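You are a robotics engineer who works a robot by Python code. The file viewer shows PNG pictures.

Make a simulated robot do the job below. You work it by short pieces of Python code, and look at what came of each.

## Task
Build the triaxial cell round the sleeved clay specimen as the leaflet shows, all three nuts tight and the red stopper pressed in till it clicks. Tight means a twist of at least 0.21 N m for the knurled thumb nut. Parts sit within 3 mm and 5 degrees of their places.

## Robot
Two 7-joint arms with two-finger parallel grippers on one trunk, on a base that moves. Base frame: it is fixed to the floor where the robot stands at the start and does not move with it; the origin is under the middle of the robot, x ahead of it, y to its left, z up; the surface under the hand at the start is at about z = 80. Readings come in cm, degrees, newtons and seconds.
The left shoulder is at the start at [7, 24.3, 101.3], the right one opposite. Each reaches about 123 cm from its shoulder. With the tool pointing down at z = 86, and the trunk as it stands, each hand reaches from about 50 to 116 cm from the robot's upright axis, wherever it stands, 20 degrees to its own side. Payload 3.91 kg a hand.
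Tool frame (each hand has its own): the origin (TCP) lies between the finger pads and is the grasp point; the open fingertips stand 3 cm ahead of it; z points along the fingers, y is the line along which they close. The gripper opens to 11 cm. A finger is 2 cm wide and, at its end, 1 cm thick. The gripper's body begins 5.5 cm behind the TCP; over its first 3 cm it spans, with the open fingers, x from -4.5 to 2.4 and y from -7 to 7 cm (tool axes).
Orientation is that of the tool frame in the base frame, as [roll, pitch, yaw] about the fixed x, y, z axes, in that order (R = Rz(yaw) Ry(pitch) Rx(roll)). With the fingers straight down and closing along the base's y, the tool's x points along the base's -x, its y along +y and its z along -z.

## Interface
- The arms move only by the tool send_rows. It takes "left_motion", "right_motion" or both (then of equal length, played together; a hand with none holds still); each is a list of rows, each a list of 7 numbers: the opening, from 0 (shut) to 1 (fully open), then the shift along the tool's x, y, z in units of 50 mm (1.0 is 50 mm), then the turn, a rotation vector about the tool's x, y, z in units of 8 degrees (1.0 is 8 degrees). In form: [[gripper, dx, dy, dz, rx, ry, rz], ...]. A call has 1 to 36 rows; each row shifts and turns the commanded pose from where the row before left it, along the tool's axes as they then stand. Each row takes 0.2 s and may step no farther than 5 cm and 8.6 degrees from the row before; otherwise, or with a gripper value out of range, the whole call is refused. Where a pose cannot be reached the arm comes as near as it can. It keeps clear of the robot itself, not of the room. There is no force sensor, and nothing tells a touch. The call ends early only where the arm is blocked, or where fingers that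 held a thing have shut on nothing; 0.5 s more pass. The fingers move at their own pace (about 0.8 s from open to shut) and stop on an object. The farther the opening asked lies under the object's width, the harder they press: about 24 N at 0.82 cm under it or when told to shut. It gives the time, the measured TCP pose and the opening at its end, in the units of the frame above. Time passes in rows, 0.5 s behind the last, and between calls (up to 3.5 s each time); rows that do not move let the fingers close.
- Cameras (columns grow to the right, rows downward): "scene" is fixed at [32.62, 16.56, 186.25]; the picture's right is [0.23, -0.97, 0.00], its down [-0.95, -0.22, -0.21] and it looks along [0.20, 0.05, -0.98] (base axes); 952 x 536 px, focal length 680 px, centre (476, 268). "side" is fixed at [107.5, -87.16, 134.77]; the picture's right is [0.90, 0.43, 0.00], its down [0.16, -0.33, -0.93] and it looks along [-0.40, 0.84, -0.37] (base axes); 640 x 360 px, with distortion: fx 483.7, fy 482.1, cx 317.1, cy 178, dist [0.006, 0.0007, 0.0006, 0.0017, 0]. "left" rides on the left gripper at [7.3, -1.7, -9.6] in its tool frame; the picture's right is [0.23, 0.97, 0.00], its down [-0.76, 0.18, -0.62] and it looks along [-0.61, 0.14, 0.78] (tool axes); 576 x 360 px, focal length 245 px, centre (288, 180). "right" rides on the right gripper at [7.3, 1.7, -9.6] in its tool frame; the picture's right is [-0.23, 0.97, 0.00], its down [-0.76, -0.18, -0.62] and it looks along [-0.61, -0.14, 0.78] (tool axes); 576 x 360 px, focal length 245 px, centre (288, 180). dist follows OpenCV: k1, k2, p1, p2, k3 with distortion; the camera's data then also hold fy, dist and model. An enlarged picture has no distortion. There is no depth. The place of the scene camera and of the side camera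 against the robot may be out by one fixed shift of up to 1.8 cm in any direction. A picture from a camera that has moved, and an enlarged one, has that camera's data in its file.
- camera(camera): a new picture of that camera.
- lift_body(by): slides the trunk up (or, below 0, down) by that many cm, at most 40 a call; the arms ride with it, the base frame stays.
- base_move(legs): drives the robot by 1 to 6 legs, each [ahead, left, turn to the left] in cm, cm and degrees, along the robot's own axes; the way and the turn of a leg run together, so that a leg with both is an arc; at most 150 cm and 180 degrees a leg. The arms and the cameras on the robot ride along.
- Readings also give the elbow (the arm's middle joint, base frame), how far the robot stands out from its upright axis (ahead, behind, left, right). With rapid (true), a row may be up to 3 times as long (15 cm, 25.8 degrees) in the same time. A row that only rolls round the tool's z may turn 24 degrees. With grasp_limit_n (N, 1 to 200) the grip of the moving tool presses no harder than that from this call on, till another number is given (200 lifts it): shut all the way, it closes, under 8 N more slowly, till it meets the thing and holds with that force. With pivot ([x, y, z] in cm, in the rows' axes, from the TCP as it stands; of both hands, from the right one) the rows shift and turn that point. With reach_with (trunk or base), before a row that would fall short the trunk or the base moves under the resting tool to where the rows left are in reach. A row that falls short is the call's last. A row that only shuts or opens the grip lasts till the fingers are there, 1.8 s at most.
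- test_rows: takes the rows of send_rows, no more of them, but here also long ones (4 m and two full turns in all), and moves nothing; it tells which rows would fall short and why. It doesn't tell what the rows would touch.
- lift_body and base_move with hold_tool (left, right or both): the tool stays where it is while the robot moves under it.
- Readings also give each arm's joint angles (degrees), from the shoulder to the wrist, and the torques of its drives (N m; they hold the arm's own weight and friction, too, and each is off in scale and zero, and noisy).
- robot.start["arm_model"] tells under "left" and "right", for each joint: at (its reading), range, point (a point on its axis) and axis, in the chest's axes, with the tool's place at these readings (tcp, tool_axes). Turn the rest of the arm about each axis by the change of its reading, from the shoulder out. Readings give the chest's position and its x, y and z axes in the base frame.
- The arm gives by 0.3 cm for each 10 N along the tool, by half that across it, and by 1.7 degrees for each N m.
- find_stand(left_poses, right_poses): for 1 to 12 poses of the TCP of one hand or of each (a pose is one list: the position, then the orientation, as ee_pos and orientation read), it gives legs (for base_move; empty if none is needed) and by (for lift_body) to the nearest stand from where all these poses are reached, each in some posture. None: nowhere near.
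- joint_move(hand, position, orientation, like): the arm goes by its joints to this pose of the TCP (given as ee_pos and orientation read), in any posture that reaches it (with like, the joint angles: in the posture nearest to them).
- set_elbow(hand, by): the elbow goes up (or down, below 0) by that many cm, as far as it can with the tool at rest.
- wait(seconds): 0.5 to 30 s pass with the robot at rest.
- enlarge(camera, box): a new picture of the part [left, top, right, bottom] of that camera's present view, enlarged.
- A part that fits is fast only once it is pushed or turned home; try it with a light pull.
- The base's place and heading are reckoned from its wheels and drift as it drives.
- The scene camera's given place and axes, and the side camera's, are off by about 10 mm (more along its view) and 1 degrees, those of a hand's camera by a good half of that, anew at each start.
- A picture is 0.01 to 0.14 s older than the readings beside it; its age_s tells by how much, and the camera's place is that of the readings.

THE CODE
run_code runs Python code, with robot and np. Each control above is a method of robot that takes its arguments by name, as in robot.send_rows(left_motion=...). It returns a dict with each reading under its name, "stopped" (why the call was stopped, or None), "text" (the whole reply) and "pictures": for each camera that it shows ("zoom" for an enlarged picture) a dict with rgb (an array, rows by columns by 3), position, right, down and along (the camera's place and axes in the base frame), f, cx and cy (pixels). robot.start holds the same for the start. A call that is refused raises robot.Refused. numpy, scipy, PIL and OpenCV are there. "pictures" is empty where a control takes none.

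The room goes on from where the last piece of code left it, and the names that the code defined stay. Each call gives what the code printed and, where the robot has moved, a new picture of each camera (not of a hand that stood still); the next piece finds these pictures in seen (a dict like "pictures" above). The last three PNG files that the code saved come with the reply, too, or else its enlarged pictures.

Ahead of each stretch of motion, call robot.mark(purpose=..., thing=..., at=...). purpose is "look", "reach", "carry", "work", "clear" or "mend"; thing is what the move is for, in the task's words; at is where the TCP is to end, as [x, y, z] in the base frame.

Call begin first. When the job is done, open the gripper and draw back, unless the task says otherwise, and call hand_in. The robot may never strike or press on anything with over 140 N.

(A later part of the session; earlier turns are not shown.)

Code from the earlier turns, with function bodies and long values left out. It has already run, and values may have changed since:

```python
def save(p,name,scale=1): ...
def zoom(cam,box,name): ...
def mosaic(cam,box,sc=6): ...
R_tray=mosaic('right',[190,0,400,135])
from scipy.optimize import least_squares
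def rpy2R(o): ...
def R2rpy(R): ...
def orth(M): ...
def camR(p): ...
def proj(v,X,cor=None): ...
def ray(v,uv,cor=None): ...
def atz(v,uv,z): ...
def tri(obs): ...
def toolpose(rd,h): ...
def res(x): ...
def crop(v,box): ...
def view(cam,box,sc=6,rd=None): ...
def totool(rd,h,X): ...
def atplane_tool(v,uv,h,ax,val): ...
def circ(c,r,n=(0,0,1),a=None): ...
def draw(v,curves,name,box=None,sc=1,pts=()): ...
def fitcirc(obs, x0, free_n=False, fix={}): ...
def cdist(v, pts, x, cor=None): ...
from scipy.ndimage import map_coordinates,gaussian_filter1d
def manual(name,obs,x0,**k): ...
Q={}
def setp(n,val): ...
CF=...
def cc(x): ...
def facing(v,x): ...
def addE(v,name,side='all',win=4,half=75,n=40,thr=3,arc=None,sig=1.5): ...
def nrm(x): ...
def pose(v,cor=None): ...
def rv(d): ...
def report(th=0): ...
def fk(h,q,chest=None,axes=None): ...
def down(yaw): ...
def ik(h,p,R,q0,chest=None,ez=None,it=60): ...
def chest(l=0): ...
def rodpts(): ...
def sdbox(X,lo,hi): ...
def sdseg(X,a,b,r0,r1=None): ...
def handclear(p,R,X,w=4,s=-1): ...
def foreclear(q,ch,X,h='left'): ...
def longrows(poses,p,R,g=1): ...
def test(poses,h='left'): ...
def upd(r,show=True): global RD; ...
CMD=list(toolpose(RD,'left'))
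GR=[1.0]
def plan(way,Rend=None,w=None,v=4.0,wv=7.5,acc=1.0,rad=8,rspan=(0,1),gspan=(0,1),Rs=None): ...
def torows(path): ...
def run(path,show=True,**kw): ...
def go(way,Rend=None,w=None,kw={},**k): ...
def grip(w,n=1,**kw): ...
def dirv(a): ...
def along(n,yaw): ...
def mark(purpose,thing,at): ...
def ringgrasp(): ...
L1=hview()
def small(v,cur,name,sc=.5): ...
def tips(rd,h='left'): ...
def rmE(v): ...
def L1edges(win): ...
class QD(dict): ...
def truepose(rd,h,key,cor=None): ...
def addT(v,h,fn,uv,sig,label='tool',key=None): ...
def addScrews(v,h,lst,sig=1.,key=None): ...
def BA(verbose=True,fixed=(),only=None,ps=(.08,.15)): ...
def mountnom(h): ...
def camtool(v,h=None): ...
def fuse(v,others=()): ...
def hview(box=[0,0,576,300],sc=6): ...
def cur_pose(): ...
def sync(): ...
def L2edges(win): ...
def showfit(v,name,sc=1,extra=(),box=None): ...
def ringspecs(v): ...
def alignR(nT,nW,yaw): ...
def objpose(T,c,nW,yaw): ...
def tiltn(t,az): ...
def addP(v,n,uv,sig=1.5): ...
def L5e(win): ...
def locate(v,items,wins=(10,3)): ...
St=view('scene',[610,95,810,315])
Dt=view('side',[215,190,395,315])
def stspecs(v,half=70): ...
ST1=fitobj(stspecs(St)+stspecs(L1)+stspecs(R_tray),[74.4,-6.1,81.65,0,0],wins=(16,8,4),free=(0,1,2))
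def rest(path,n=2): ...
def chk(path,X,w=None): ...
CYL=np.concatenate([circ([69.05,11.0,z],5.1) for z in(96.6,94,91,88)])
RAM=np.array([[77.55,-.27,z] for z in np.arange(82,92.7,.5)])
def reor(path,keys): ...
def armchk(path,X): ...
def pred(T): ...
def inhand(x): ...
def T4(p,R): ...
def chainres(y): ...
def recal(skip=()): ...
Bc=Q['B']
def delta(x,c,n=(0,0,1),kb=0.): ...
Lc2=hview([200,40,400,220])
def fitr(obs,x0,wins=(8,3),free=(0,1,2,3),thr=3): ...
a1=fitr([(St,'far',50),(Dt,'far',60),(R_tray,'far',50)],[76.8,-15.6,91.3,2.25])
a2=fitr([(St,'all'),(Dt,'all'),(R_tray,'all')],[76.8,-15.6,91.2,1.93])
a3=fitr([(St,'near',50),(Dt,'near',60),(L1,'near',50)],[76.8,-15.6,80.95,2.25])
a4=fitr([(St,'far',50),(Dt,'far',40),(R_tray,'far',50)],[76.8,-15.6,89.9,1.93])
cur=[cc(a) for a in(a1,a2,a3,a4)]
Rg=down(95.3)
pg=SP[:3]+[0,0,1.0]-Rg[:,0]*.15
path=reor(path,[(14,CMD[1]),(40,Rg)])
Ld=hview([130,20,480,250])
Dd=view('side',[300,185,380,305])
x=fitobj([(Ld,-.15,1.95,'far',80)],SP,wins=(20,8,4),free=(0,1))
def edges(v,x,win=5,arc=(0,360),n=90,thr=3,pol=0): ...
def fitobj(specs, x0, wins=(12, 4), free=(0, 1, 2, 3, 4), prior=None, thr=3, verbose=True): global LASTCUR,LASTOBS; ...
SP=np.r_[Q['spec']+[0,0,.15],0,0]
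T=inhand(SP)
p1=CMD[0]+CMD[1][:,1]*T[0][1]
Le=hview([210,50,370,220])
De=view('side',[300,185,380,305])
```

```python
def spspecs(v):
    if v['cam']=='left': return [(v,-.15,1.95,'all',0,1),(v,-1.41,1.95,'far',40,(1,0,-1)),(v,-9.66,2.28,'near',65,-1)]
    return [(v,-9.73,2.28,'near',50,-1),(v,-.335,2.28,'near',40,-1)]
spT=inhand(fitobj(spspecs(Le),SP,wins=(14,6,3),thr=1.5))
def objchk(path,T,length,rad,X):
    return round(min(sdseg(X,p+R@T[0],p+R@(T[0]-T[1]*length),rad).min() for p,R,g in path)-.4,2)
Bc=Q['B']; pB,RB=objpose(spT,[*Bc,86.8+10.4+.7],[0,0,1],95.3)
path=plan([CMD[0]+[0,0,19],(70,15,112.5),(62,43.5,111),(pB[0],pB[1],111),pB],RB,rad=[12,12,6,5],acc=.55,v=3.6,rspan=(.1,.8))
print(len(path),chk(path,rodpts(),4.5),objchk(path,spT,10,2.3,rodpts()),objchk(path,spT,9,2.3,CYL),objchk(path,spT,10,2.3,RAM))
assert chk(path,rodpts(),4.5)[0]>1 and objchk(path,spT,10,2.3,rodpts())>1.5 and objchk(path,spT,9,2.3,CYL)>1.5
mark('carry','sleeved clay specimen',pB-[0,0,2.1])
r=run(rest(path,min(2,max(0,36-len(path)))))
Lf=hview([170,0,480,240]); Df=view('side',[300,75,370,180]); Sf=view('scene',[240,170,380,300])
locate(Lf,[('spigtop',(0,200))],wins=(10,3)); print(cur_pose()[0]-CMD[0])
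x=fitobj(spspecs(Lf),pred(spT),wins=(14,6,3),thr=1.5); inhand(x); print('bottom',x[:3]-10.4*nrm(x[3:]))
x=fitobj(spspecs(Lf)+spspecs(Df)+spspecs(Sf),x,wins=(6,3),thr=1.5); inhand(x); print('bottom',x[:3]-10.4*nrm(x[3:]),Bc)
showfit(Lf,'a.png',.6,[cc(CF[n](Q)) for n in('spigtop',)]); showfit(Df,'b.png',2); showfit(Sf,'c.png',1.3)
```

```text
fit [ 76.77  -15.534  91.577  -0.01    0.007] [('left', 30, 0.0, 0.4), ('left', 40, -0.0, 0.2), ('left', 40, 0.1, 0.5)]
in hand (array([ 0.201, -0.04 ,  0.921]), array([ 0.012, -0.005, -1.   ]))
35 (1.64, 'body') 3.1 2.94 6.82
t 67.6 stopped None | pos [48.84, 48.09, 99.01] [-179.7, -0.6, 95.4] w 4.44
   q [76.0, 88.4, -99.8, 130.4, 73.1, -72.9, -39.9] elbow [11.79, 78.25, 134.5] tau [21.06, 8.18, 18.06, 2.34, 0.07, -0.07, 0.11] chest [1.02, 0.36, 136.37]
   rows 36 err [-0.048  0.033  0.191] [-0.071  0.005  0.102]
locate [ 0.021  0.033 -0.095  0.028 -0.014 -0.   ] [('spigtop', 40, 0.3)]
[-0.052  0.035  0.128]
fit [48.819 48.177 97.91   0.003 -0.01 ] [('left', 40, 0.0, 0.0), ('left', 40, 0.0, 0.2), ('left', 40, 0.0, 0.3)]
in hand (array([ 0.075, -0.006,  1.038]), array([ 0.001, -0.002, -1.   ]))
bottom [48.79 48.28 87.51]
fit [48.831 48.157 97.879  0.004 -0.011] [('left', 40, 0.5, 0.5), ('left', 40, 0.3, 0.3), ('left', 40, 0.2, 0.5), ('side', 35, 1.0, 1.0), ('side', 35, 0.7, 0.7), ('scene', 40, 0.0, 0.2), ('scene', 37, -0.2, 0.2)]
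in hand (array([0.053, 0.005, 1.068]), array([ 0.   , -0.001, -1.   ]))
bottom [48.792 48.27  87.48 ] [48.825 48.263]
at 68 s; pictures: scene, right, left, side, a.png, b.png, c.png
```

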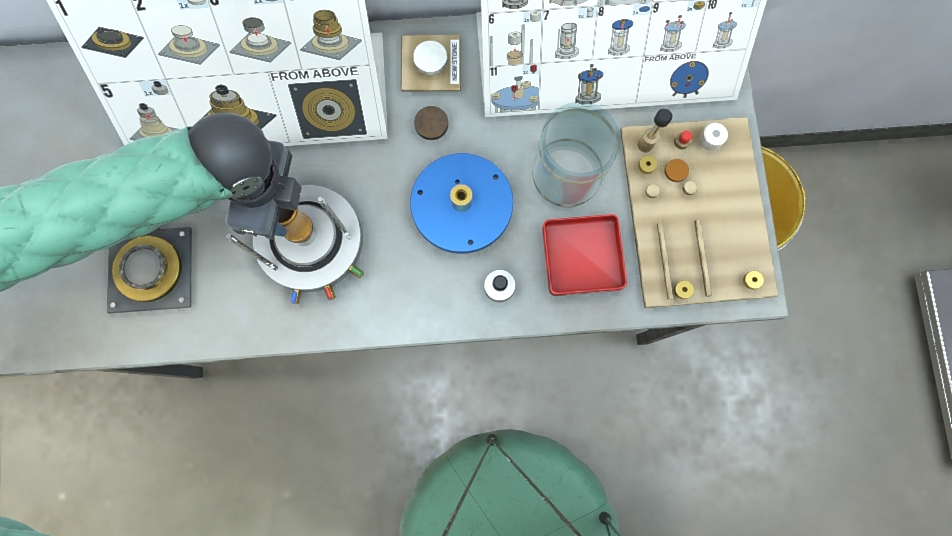

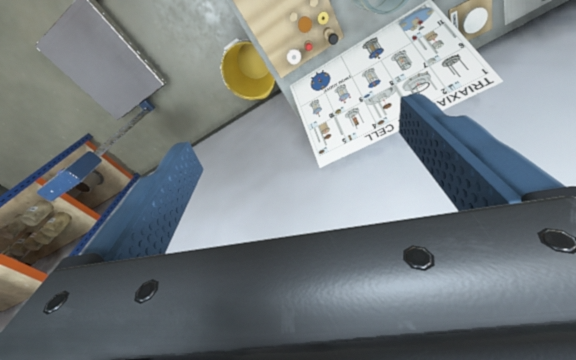

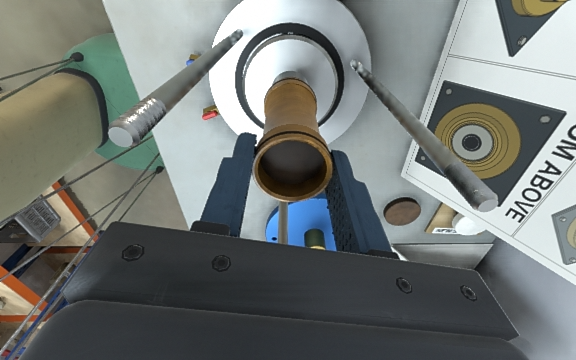

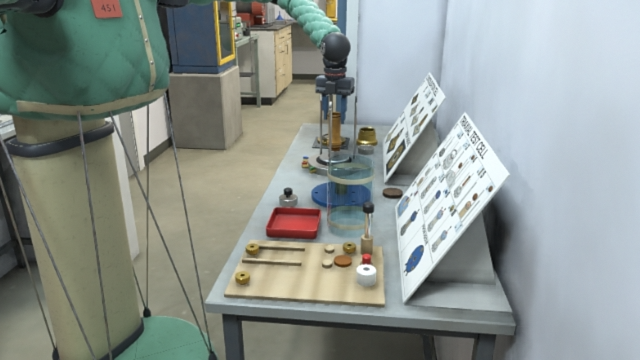

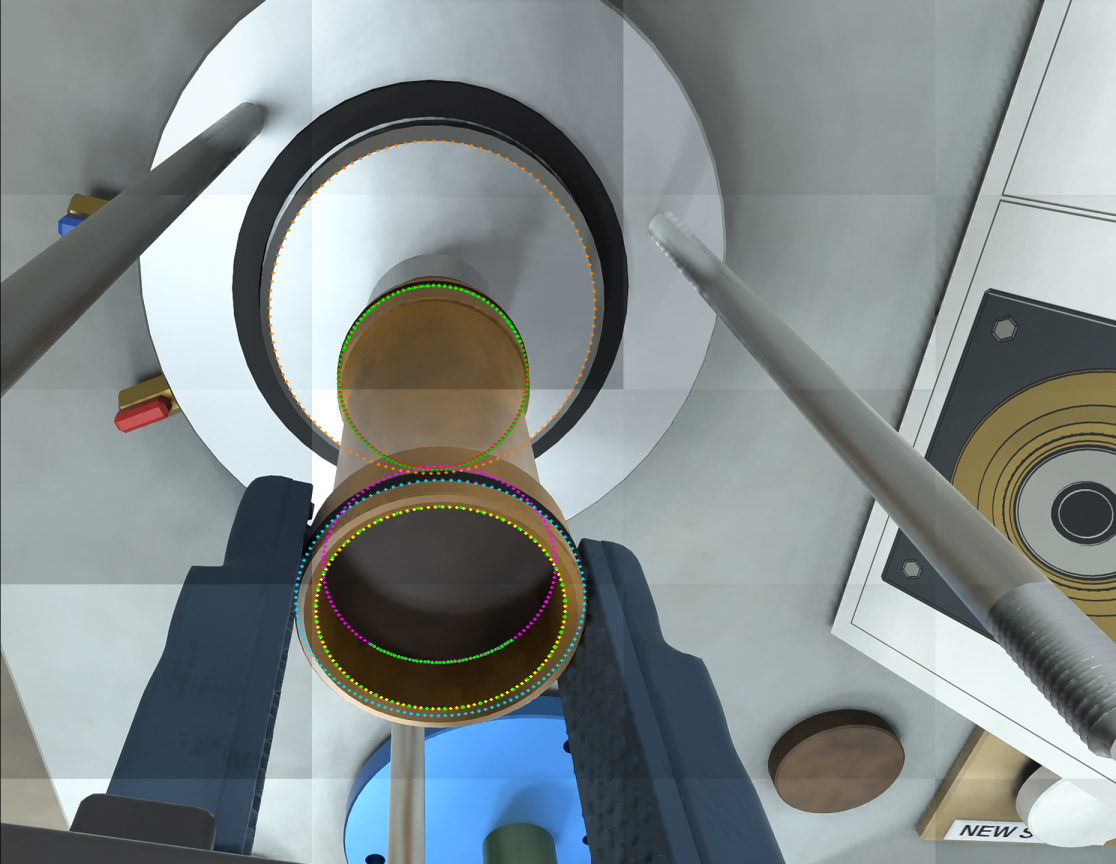

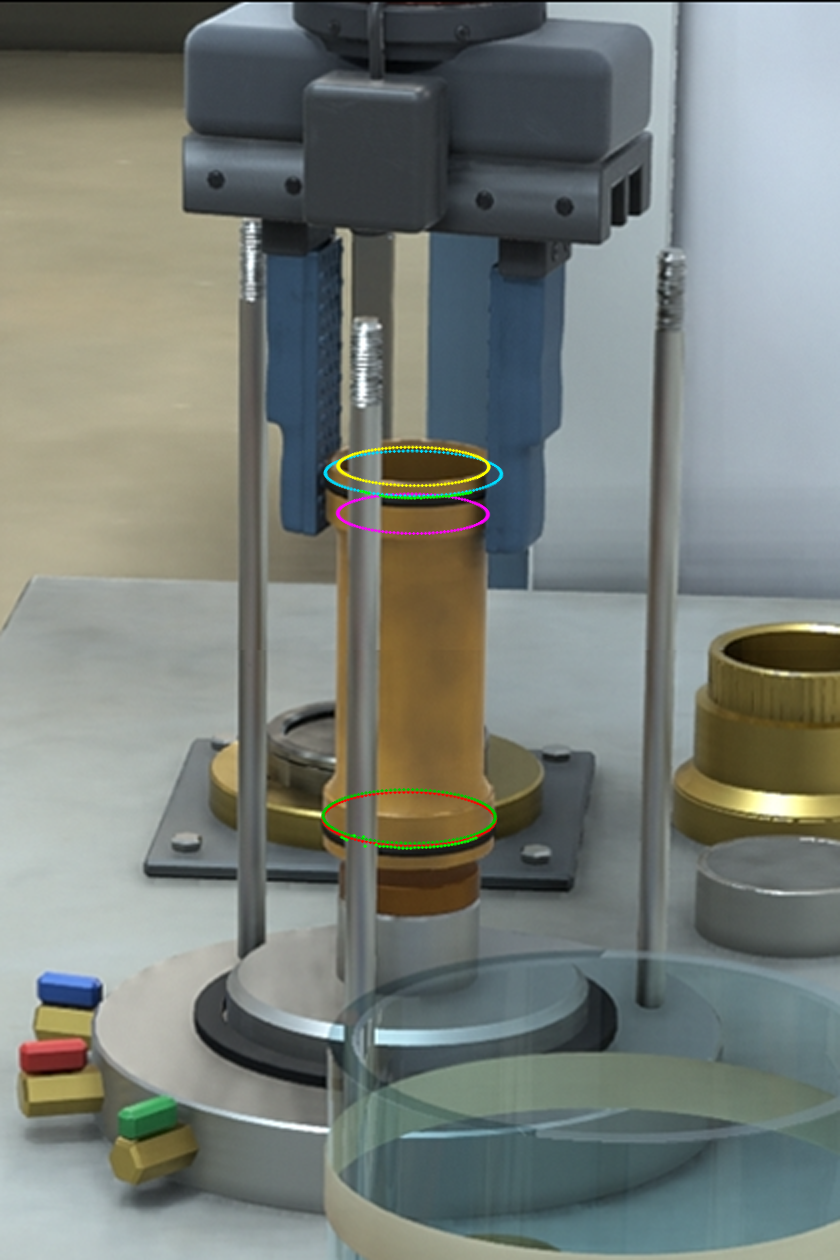

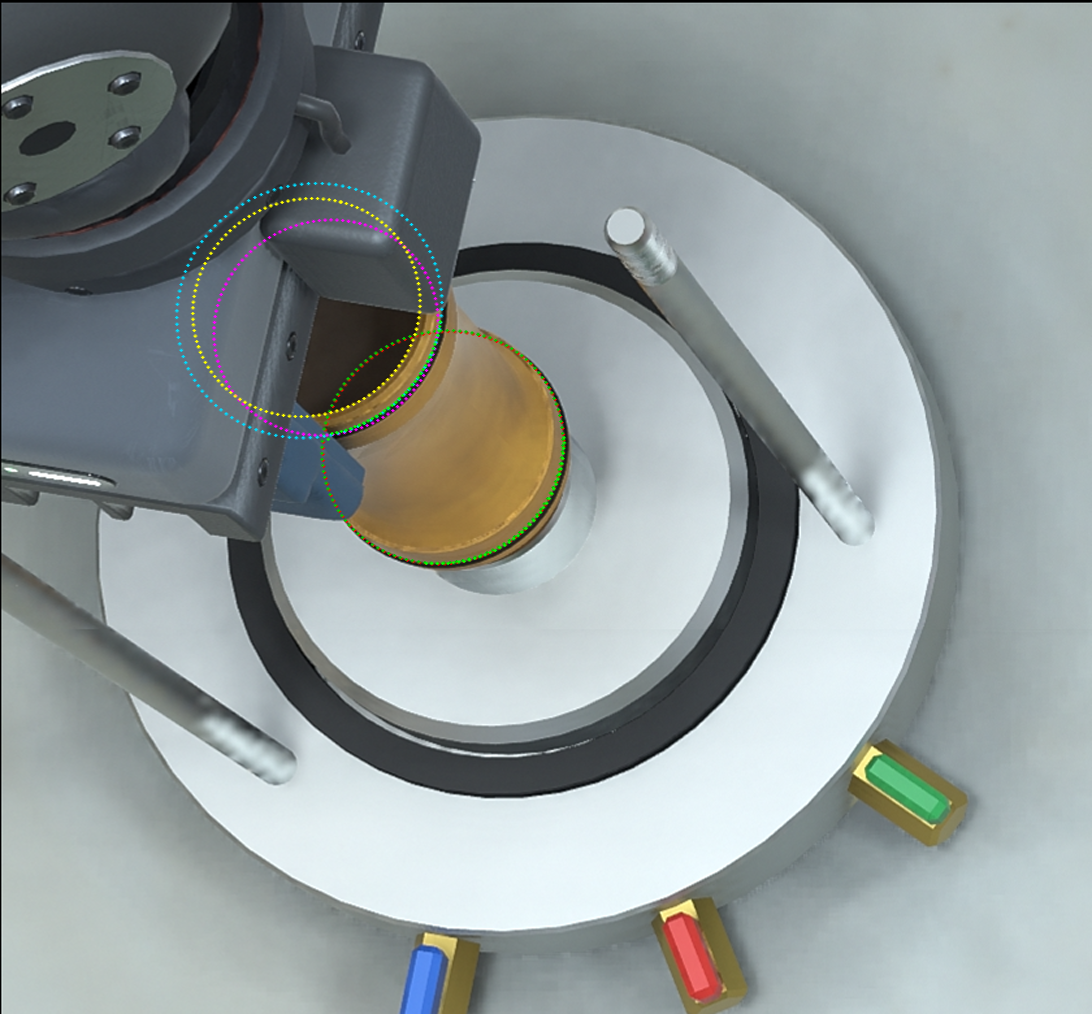

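```python
pB,RB=delta(x,[*Bc,95.7])
r=run(rest(plan([pB],RB,v=.35,acc=.15,rspan=(0,1)),1))
Lg=hview([170,0,420,240]); Dg2=view('side',[300,75,370,180]); Sg2=view('scene',[240,170,380,300])
locate(Lg,[('spigtop',(0,200))],wins=(10,3)); print(cur_pose()[0]-CMD[0])
x=fitobj(spspecs(Lg),[*Bc,95.8,0,0],wins=(14,6,3),thr=1.5); inhand(x); print('bottom',x[:3]-10.4*nrm(x[3:]))
x=fitobj(spspecs(Lg)+spspecs(Dg2)+spspecs(Sg2),x,wins=(6,3),thr=1.5); inhand(x); print('bottom',x[:3]-10.4*nrm(x[3:]),Bc)
showfit(Dg2,'b.png',2)
```

```text
t 70.0 stopped None | pos [48.88, 48.23, 96.63] [180.0, -0.1, 95.3] w 4.44
   q [74.3, 87.7, -100.5, 129.2, 71.8, -70.3, -39.9] elbow [12.5, 78.13, 134.14] tau [21.31, 8.79, 16.46, 3.02, -0.21, 0.33, 0.1] chest [0.98, 0.33, 136.37]
   rows 10 err [ 0.002  0.056 -0.011] [ 0.084 -0.125  0.001]
locate [ 0.033  0.002  0.026  0.003 -0.027 -0.   ] [('spigtop', 40, 0.2)]
[ 0.043 -0.008  0.191]
fit [48.909 48.24  95.791  0.001 -0.001] [('left', 40, 0.0, 0.0), ('left', 40, 0.0, 0.2), ('left', 40, -0.0, 0.3)]
in hand (array([ 0.074, -0.005,  1.041]), array([ 0.,  0., -1.]))
bottom [48.896 48.251 85.391]
fit [48.913 48.236 95.784  0.001 -0.001] [('left', 40, 0.2, 0.2), ('left', 40, -0.0, 0.2), ('left', 40, 0.0, 0.5), ('side', 35, 0.5, 0.5), ('side', 36, 0.3, 0.3), ('scene', 40, 0.0, 0.0), ('scene', 36, -0.2, 0.2)]
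in hand (array([ 0.069, -0.001,  1.048]), array([-0.   ,  0.001, -1.   ]))
bottom [48.898 48.248 85.384] [48.825 48.263]
at 70 s; pictures: scene, left, side, b.png
```

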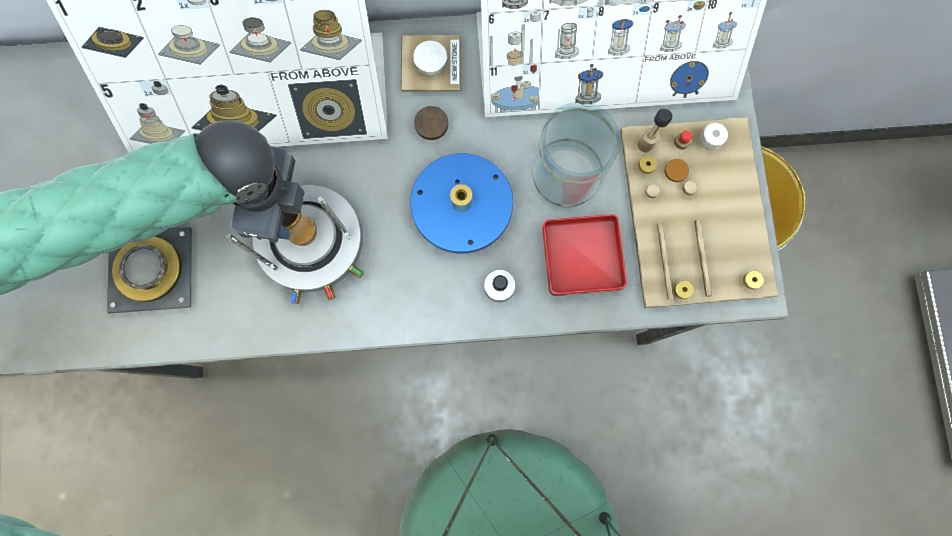

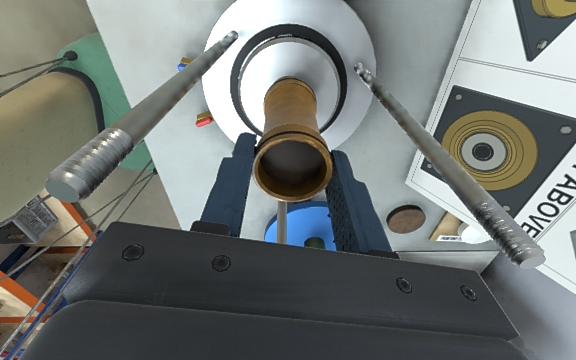

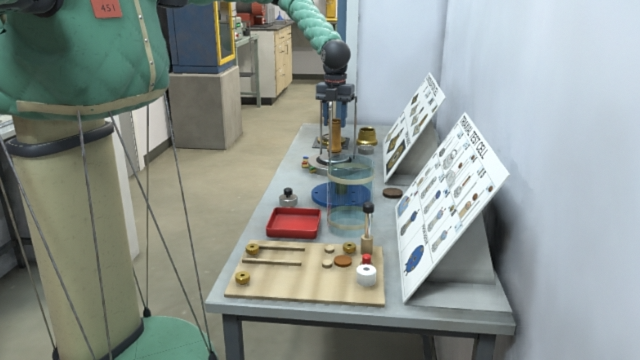

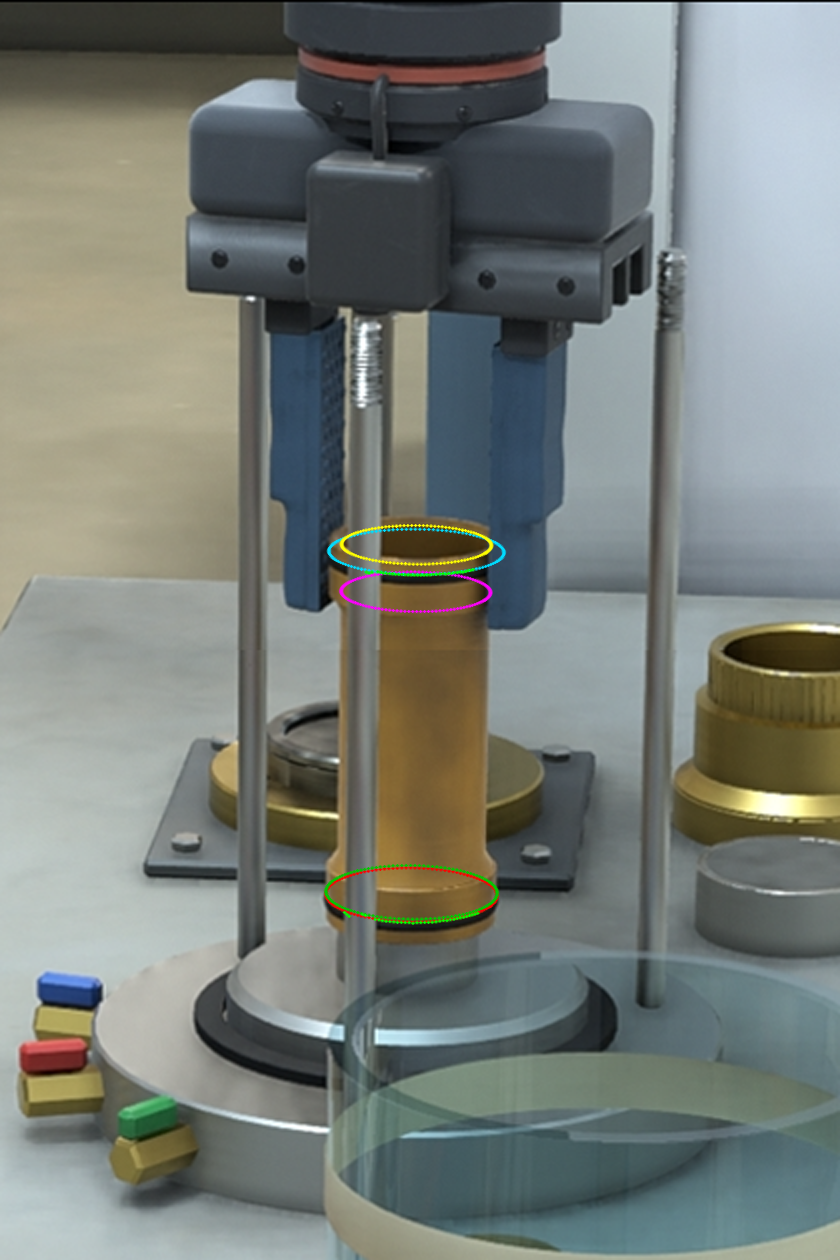

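```python
mark('clear','sleeved clay specimen',[CMD[0][0],CMD[0][1],108])
r=grip(6.2)
Lh=hview([170,0,420,240]); locate(Lh,[('spigtop',(0,200))],wins=(10,3))
SPC=fitobj(spspecs(Lh),x,wins=(10,6,3),thr=1.5)
St=view('scene',[610,95,810,315]); Dt=view('side',[215,190,395,315])
ST1=fitobj(stspecs(St)+stspecs(Dt,80),ST1,wins=(10,8),free=(0,1,2))
hs=fitr([(St,(120,330)),(R_tray,(60,300))],[79.45,-5.95,82.1,1.35],wins=(6,3),free=(2,3))
kn=fitr([(St,'far',80),(Dt,'far',80),(R_tray,'far',80)],[77.55,-.27,92.3,1.2],wins=(5,3))
Q['p_peg1'][2]=81.75; Q['p_peg2'][2]=81.75
def col(c,r,z0,z1): return np.concatenate([circ([c[0],c[1],z],max(r-.4,.01),a=np.linspace(0,2*np.pi,25)) for z in np.linspace(z0,z1-.4,int((z1-z0)*2)+2)])
OB={'ram':np.r_[col(Q['p_ram'],1.3,81,85),col(Q['p_ram'],.6,85,91),col(Q['p_ram'],1.2,91,92.65)],'stop':np.r_[col(Q['p_stop'],1.35,81,82.2),col(Q['p_stop'],.9,82,83.9)],'nutA':col(Q['nutA'],1.4,81,82.55),
'peg1':col(Q['p_peg1'],1.12,81,81.8),'peg2':col(Q['p_peg2'],1.12,81,81.8),'cap':col(Q['cap'],1.9,81,83.8),'cyl':CYL}
for yaw in(60,70,75,80,85,90,95):
    R=down(yaw); p=ST1[:3]+[0,0,3-.45]
    print(yaw,{k:chk([(p,R,4.7/11)],OB[k]) for k in OB})
recal()
```

```text
t 70.5 stopped None | pos [48.87, 48.13, 96.75] [-179.7, -0.1, 95.4] w 6.23
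   q [74.2, 87.6, -100.5, 129.1, 71.9, -70.4, -39.9] elbow [12.67, 78.01, 134.24] tau [20.51, 10.41, 17.33, 2.72, -0.07, 0.14, 0.25] chest [1.04, 0.35, 136.36]
   rows 1 err [-0.008 -0.044  0.109] [0.057 0.174 0.101]
locate [ 0.033  0.048  0.01   0.039 -0.029 -0.001] [('spigtop', 40, 0.2)]
fit [48.901 48.254 95.805  0.     0.   ] [('left', 40, -0.0, 0.0), ('left', 40, -0.0, 0.3), ('left', 40, -0.0, 0.3)]
fit [74.342 -6.062 81.777  0.     0.   ] [('scene', 40, -0.2, 0.2), ('scene', 40, -0.3, 0.3), ('side', 37, -0.0, 0.2), ('side', 37, -0.2, 0.2)]
[79.45  -5.95  82.233  1.295] [(34, 0.28), (37, 0.92)]
[77.501 -0.321 92.489  1.185] [(40, 0.1), (23, 1.03), (38, 0.15)]
60 {'ram': (1.33, 'cam'), 'stop': (0.25, 'fing'), 'nutA': (1.46, 'fing'), 'peg1': (0.28, 'fing'), 'peg2': (1.67, 'fing'), 'cap': (2.13, 'fing'), 'cyl': (3.96, 'cam')}
70 {'ram': (1.93, 'cam'), 'stop': (-0.2, 'fing'), 'nutA': (1.91, 'fing'), 'peg1': (0.16, 'fing'), 'peg2': (1.22, 'fing'), 'cap': (2.0, 'fing'), 'cyl': (2.87, 'cam')}
75 {'ram': (2.32, 'cam'), 'stop': (-0.32, 'fing'), 'nutA': (2.12, 'fing'), 'peg1': (0.22, 'fing'), 'peg2': (0.99, 'fing'), 'cap': (2.02, 'fing'), 'cyl': (2.44, 'cam')}
80 {'ram': (2.45, 'wrist'), 'stop': (-0.28, 'fing'), 'nutA': (2.34, 'fing'), 'peg1': (0.39, 'fing'), 'peg2': (0.76, 'fing'), 'cap': (2.08, 'fing'), 'cyl': (2.11, 'cam')}
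85 {'ram': (2.42, 'body'), 'stop': (-0.22, 'fing'), 'nutA': (2.57, 'fing'), 'peg1': (0.64, 'fing'), 'peg2': (0.54, 'fing'), 'cap': (2.2, 'fing'), 'cyl': (1.89, 'cam')}
90 {'ram': (2.16, 'body'), 'stop': (-0.19, 'fing'), 'nutA': (2.8, 'fing'), 'peg1': (0.94, 'fing'), 'peg2': (0.33, 'fing'), 'cap': (2.39, 'fing'), 'cyl': (1.79, 'cam')}
95 {'ram': (1.86, 'body'), 'stop': (-0.2, 'fing'), 'nutA': (3.02, 'fing'), 'peg1': (1.27, 'fing'), 'peg2': (0.12, 'fing'), 'cap': (2.62, 'fing'), 'cyl': (1.8, 'cam')}
recal [-0.007  0.022  0.059  0.051 -0.005  0.07 ] [0.085 0.083 0.115 0.159 0.166 0.164]
at 71 s; pictures: scene, left, side, 737_zoom.png, 738_zoom.png, 739_zoom.png
```

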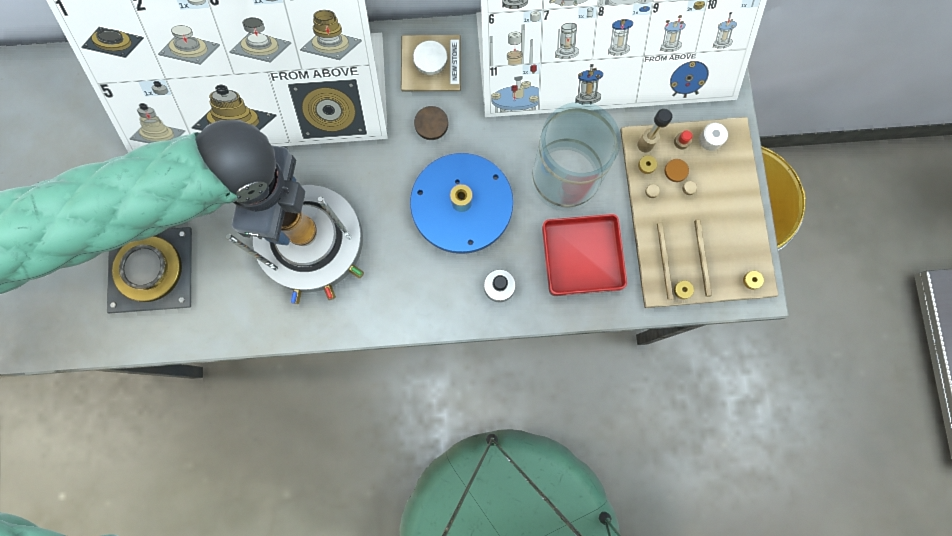

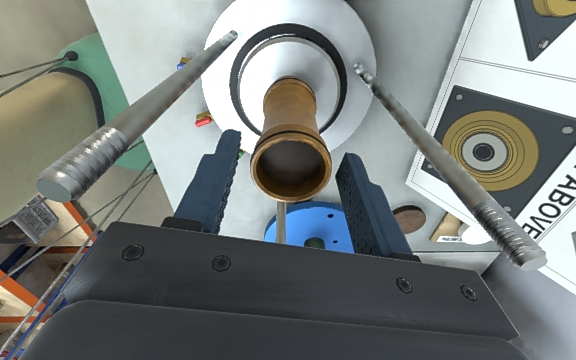

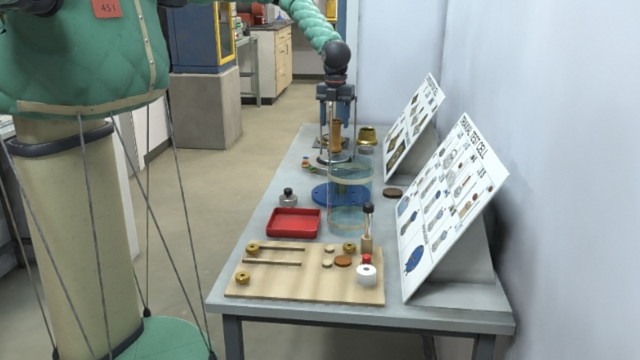

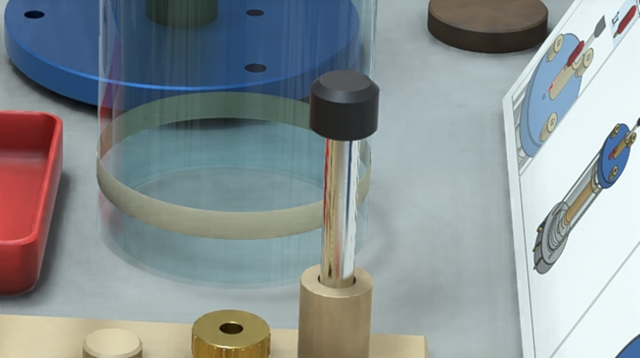

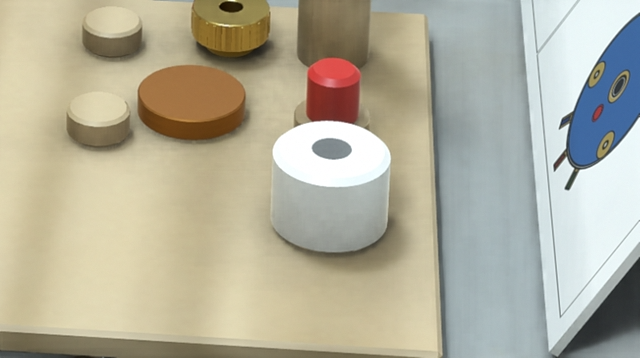

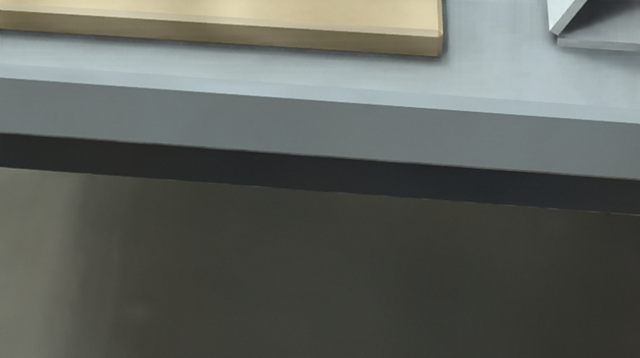

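```python
def handclear(p,R,X,w=4,s=-1):
    T=(X-p)@R; A=T.copy(); A[:,1]=np.abs(A[:,1])
    return {'body':sdbox(T,(-2.4,-5.8,-10),(2.4,5.8,-5.5)).min(),'box':sdbox(T,(-4.5,-1.8,-12),(0,1.8,-5.5)).min(),'fing':min(sdbox(A,(-1.1,w/2,-5.5),(1.1,w/2+1.6,0.2)).min(),sdbox(A,(-1.05,w/2,0),(1.05,w/2+1.15,3)).min()),
     'cam':sdseg(T,(8.3,s*2.3,-11.2),(8.31,s*2.3,-11.2),2.1).min(),'brk':sdseg(T,(3.5,s*.8,-12.5),(8.3,s*2.2,-11.5),.7).min(),'wrist':sdseg(T,(0,0,-12),(0,0,-19),3.7,4.6).min()}
Rg=down(64); pg=ST1[:3]+[0,0,3-.45]
path=plan([(CMD[0][0],CMD[0][1],110),(62,22,109),(pg[0],pg[1],103),pg+[0,0,1.6]],Rg,4.9,rad=[4,12,7],acc=.6,v=3.8,gspan=(.3,1))
path=reor(path,[(10,CMD[1]),(-12,Rg)])
print(len(path),chk(path,rodpts()),{k:chk(path+[(pg,Rg,4.9/11)],OB[k]) for k in OB},armchk(path+[(pg,Rg,.4)],CYL))
assert chk(path,rodpts())[0]>.7 and chk(path,CYL)[0]>1
mark('reach','upper porous stone',pg)
r=run(rest(path,2))
Li=hview([100,0,480,250]); Di=view('side',[300,185,390,290])
print(cur_pose()[0]-CMD[0])
x=fitobj(stspecs(Li,80),ST1,wins=(20,8,4),free=(0,1,2)); inhand(x)
showfit(Li,'a.png',.5,[cc(CF[n](Q)) for n in('capd','nutA')]); save(Di,'b.png',1.8)
```

```text
30 (0.97, 'body') {'ram': (1.53, 'cam'), 'stop': (0.24, 'fing'), 'nutA': (1.7, 'fing'), 'peg1': (0.58, 'fing'), 'peg2': (1.58, 'fing'), 'cap': (2.09, 'fing'), 'cyl': (3.42, 'cam')} (np.float64(4.6), array([ 71.,  19., -99.,  88.,  72., -74., -43.]))
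t 77.7 stopped None | pos [74.39, -6.09, 86.03] [179.7, -0.1, 64.3] w 4.89
   q [71.7, 19.9, -98.8, 90.1, 71.4, -75.2, -41.8] elbow [56.3, 39.46, 119.4] tau [51.74, -1.57, 19.94, 2.38, 0.0, 0.1, 0.27] chest [1.47, -0.17, 136.18]
   rows 32 err [ 0.048 -0.028  0.103] [-0.041 -0.314  0.3  ]
[ 0.051 -0.059  0.102]
fit [74.338 -6.106 81.756  0.     0.   ] [('left', 40, 0.2, 0.3), ('left', 38, -0.0, 0.2)]
in hand (array([-0.017, -0.075,  4.273]), array([ 0.001,  0.005, -1.   ]))
at 78 s; pictures: scene, right, left, side, a.png, b.png
```

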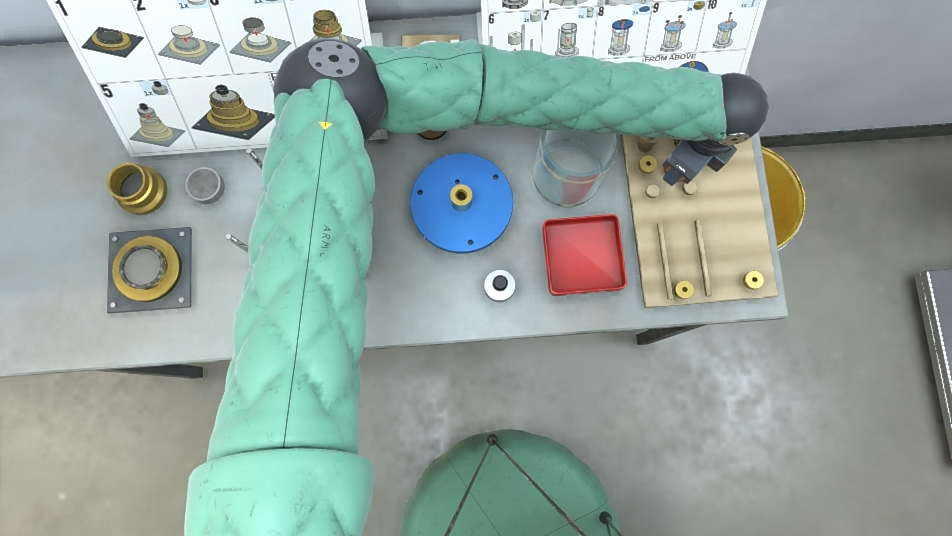

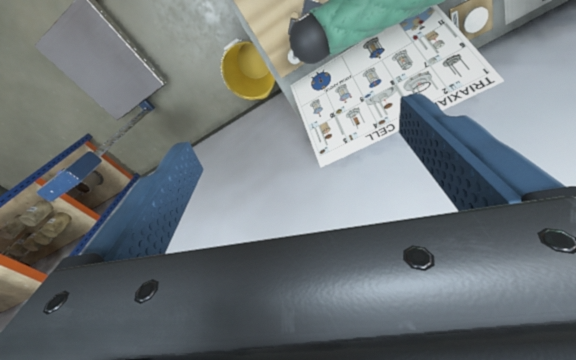

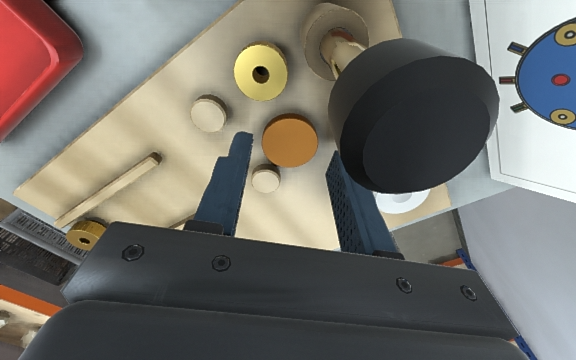

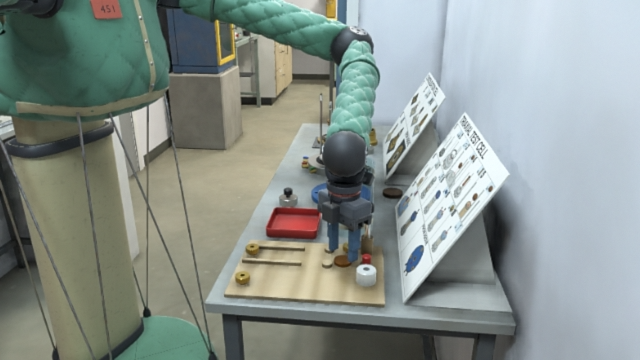

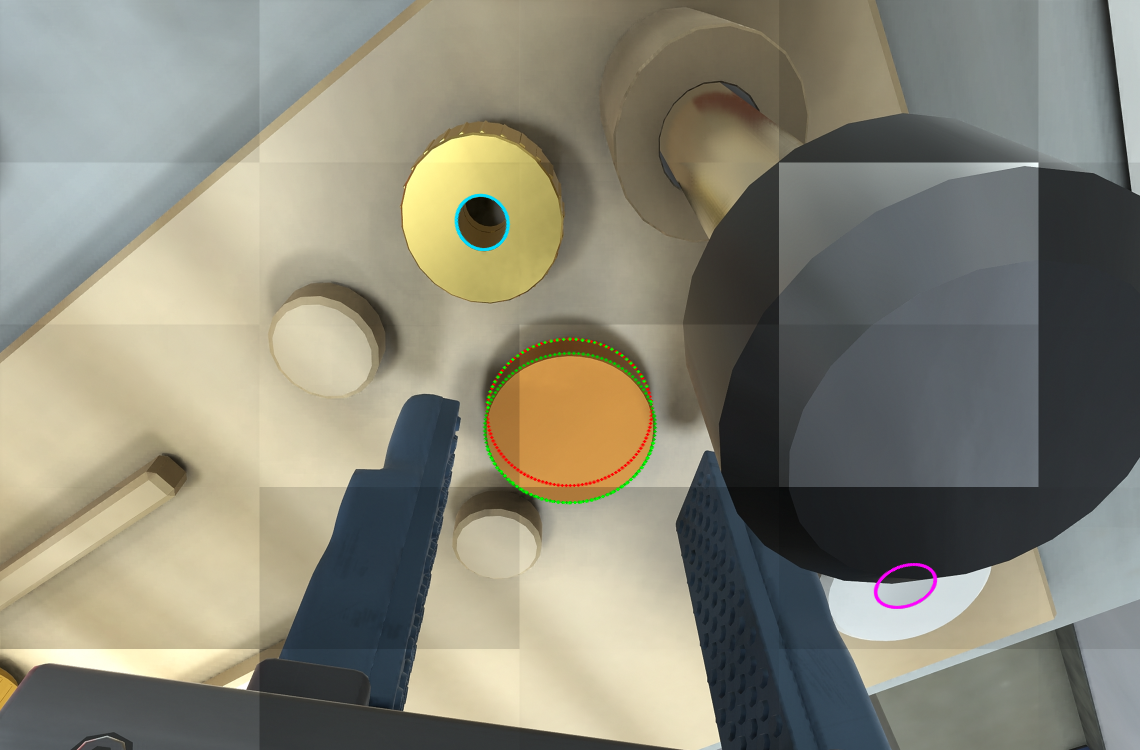

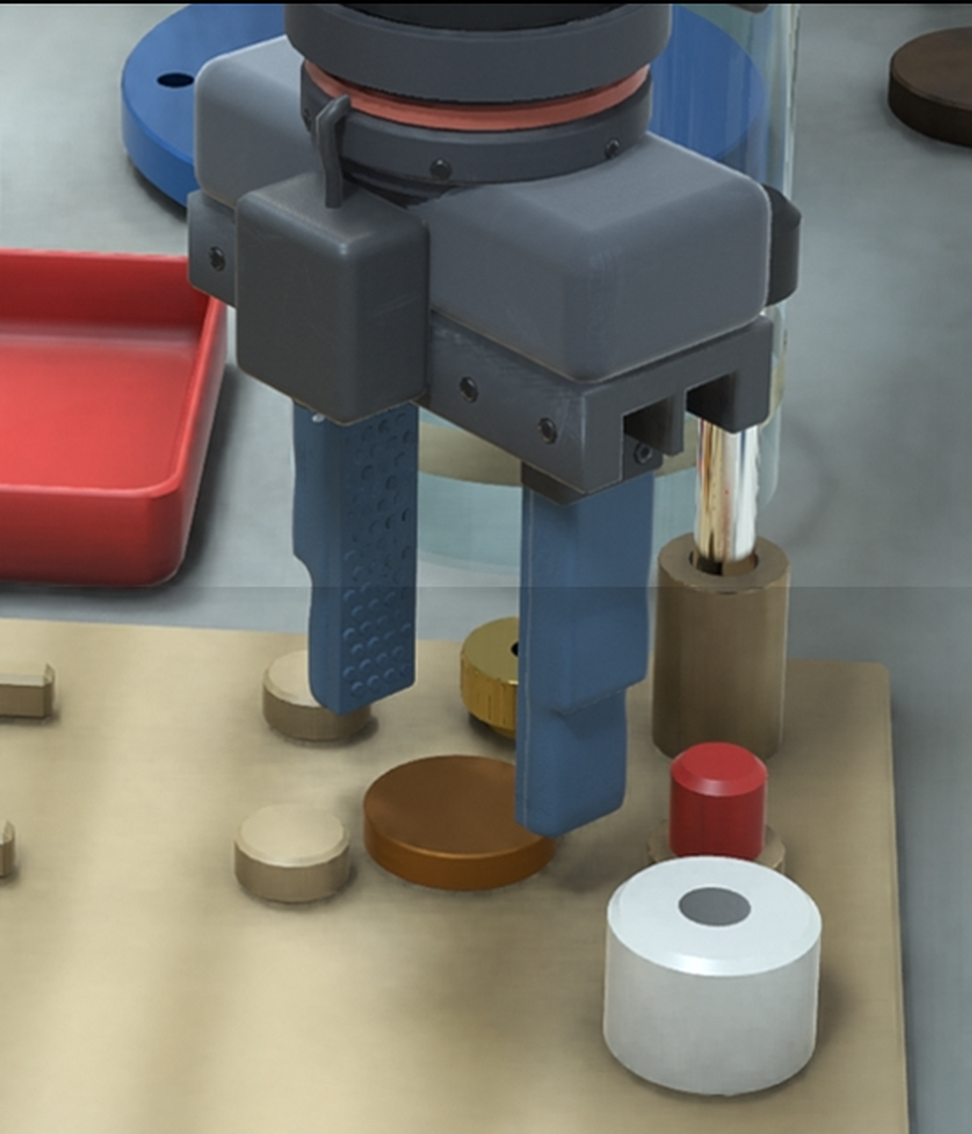

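```python
T=inhand(x); pg=CMD[0]+CMD[1]@(T[0]-[.12,0,2.52])
r=run(rest(plan([pg],None,4.5,v=.7,acc=.3),1))
Lj=hview([230,90,360,220]); x=fitobj(stspecs(Lj,70),ST1,wins=(20,8,4),free=(0,1,2)); T=inhand(x)
if 2.35<T[0][2]<2.62 and abs(T[0][1])<.2:
    r=grip(0,grasp_limit_n=8)
    Lj=hview([230,90,360,220]); Dj=view('side',[315,235,370,280]); x=fitobj(stspecs(Lj,50)+[(Dj,-.76,1.885,(-150,-80)),(Dj,-.04,1.885,(120,190))],ST1,wins=(20,8,4)); stT=inhand(x)
    showfit(Lj,'a.png'); showfit(Dj,'b.png',3)
```

```text
in hand (array([-0.017, -0.075,  4.273]), array([ 0.001,  0.005, -1.   ]))
t 79.0 stopped None | pos [74.23, -6.14, 84.32] [179.7, -0.1, 64.3] w 4.44
   q [70.8, 19.5, -99.1, 89.0, 70.7, -74.4, -42.1] elbow [56.13, 38.76, 118.61] tau [52.32, -1.75, 19.3, 1.89, -0.04, 0.0, 0.18] chest [1.47, -0.17, 136.18]
   rows 6 err [0.016 0.012 0.146] [-0.041 -0.314  0.3  ]
fit [74.316 -6.109 81.69   0.     0.   ] [('left', 40, 0.0, 0.3), ('left', 40, 0.0, 0.2)]
in hand (array([ 0.047, -0.023,  2.661]), array([ 0.002,  0.004, -1.   ]))
at 79 s; pictures: scene, left, side, 774_zoom.png, 775_zoom.png, 776_zoom.png
```

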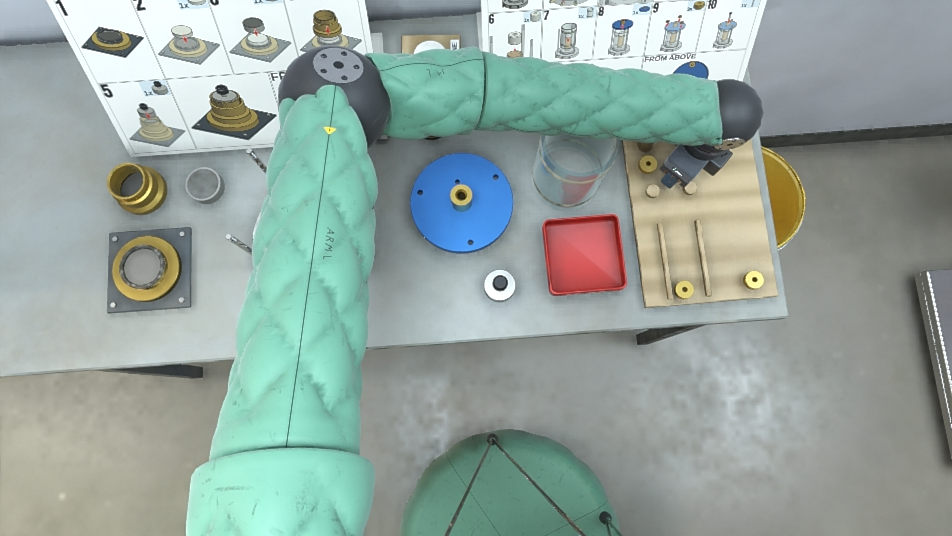

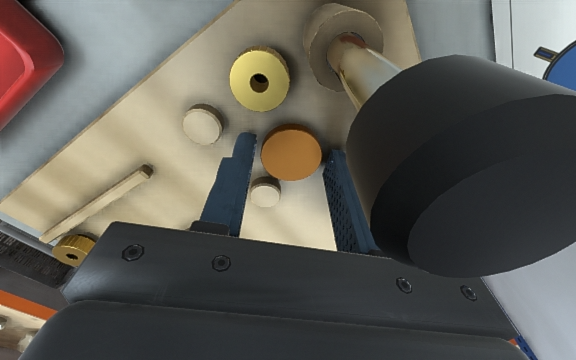

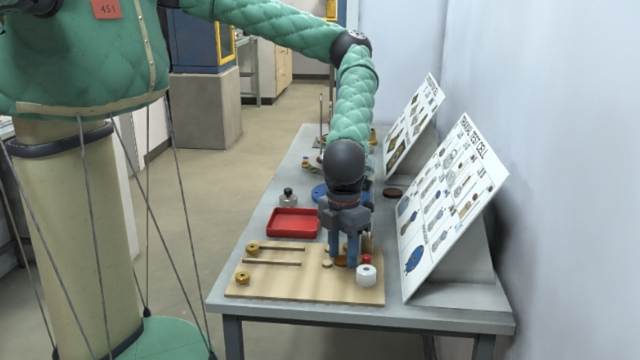

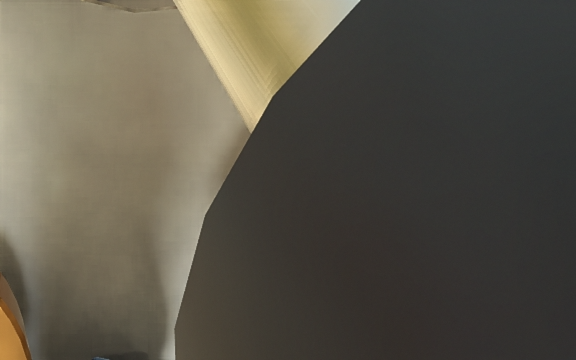

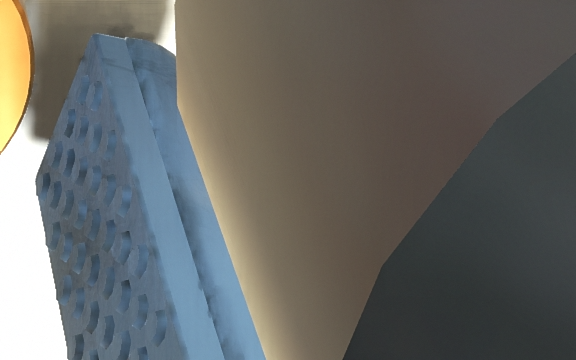

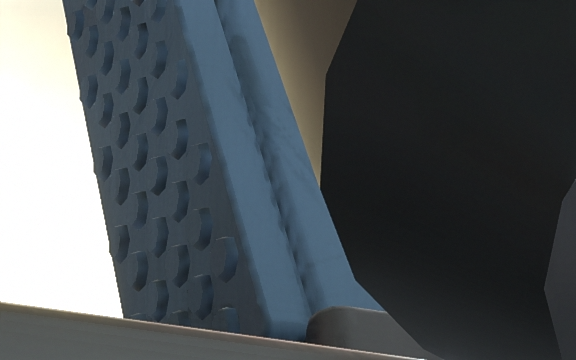

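```python
p1=CMD[0]+[0,0,-.13]
r=run([(p1,CMD[1],GR[0]),(p1,CMD[1],GR[0]),(p1,CMD[1],0)],grasp_limit_n=9)
Lj=hview([230,90,360,220]); Dj=view('side',[315,235,370,280]); x=fitobj(stspecs(Lj,50)+[(Dj,-.76,1.885,(-150,-80)),(Dj,-.04,1.885,(120,190))],ST1,wins=(20,8,4)); stT=inhand(x)
showfit(Lj,'a.png'); showfit(Dj,'b.png',3)
```

```text
t 80.7 stopped None | pos [74.32, -6.09, 84.26] [179.8, 0.2, 63.9] w 3.64
   q [70.6, 19.5, -99.0, 88.8, 70.8, -74.2, -42.7] elbow [56.07, 39.06, 118.76] tau [51.74, -2.71, 17.82, 2.3, 0.01, 0.06, 0.13] chest [1.45, -0.19, 136.18]
   rows 3 err [0.106 0.062 0.216] [-0.268 -0.092 -0.1  ]
fit [74.373 -6.102 81.792 -0.011  0.006] [('left', 40, -0.0, 0.2), ('left', 40, 0.0, 0.2), ('side', 40, -0.5, 0.6), ('side', 40, -0.3, 0.6)]
in hand (array([0.075, 0.011, 2.517]), array([-0.003, -0.009, -1.   ]))
at 81 s; pictures: scene, left, side, a.png, b.png
```

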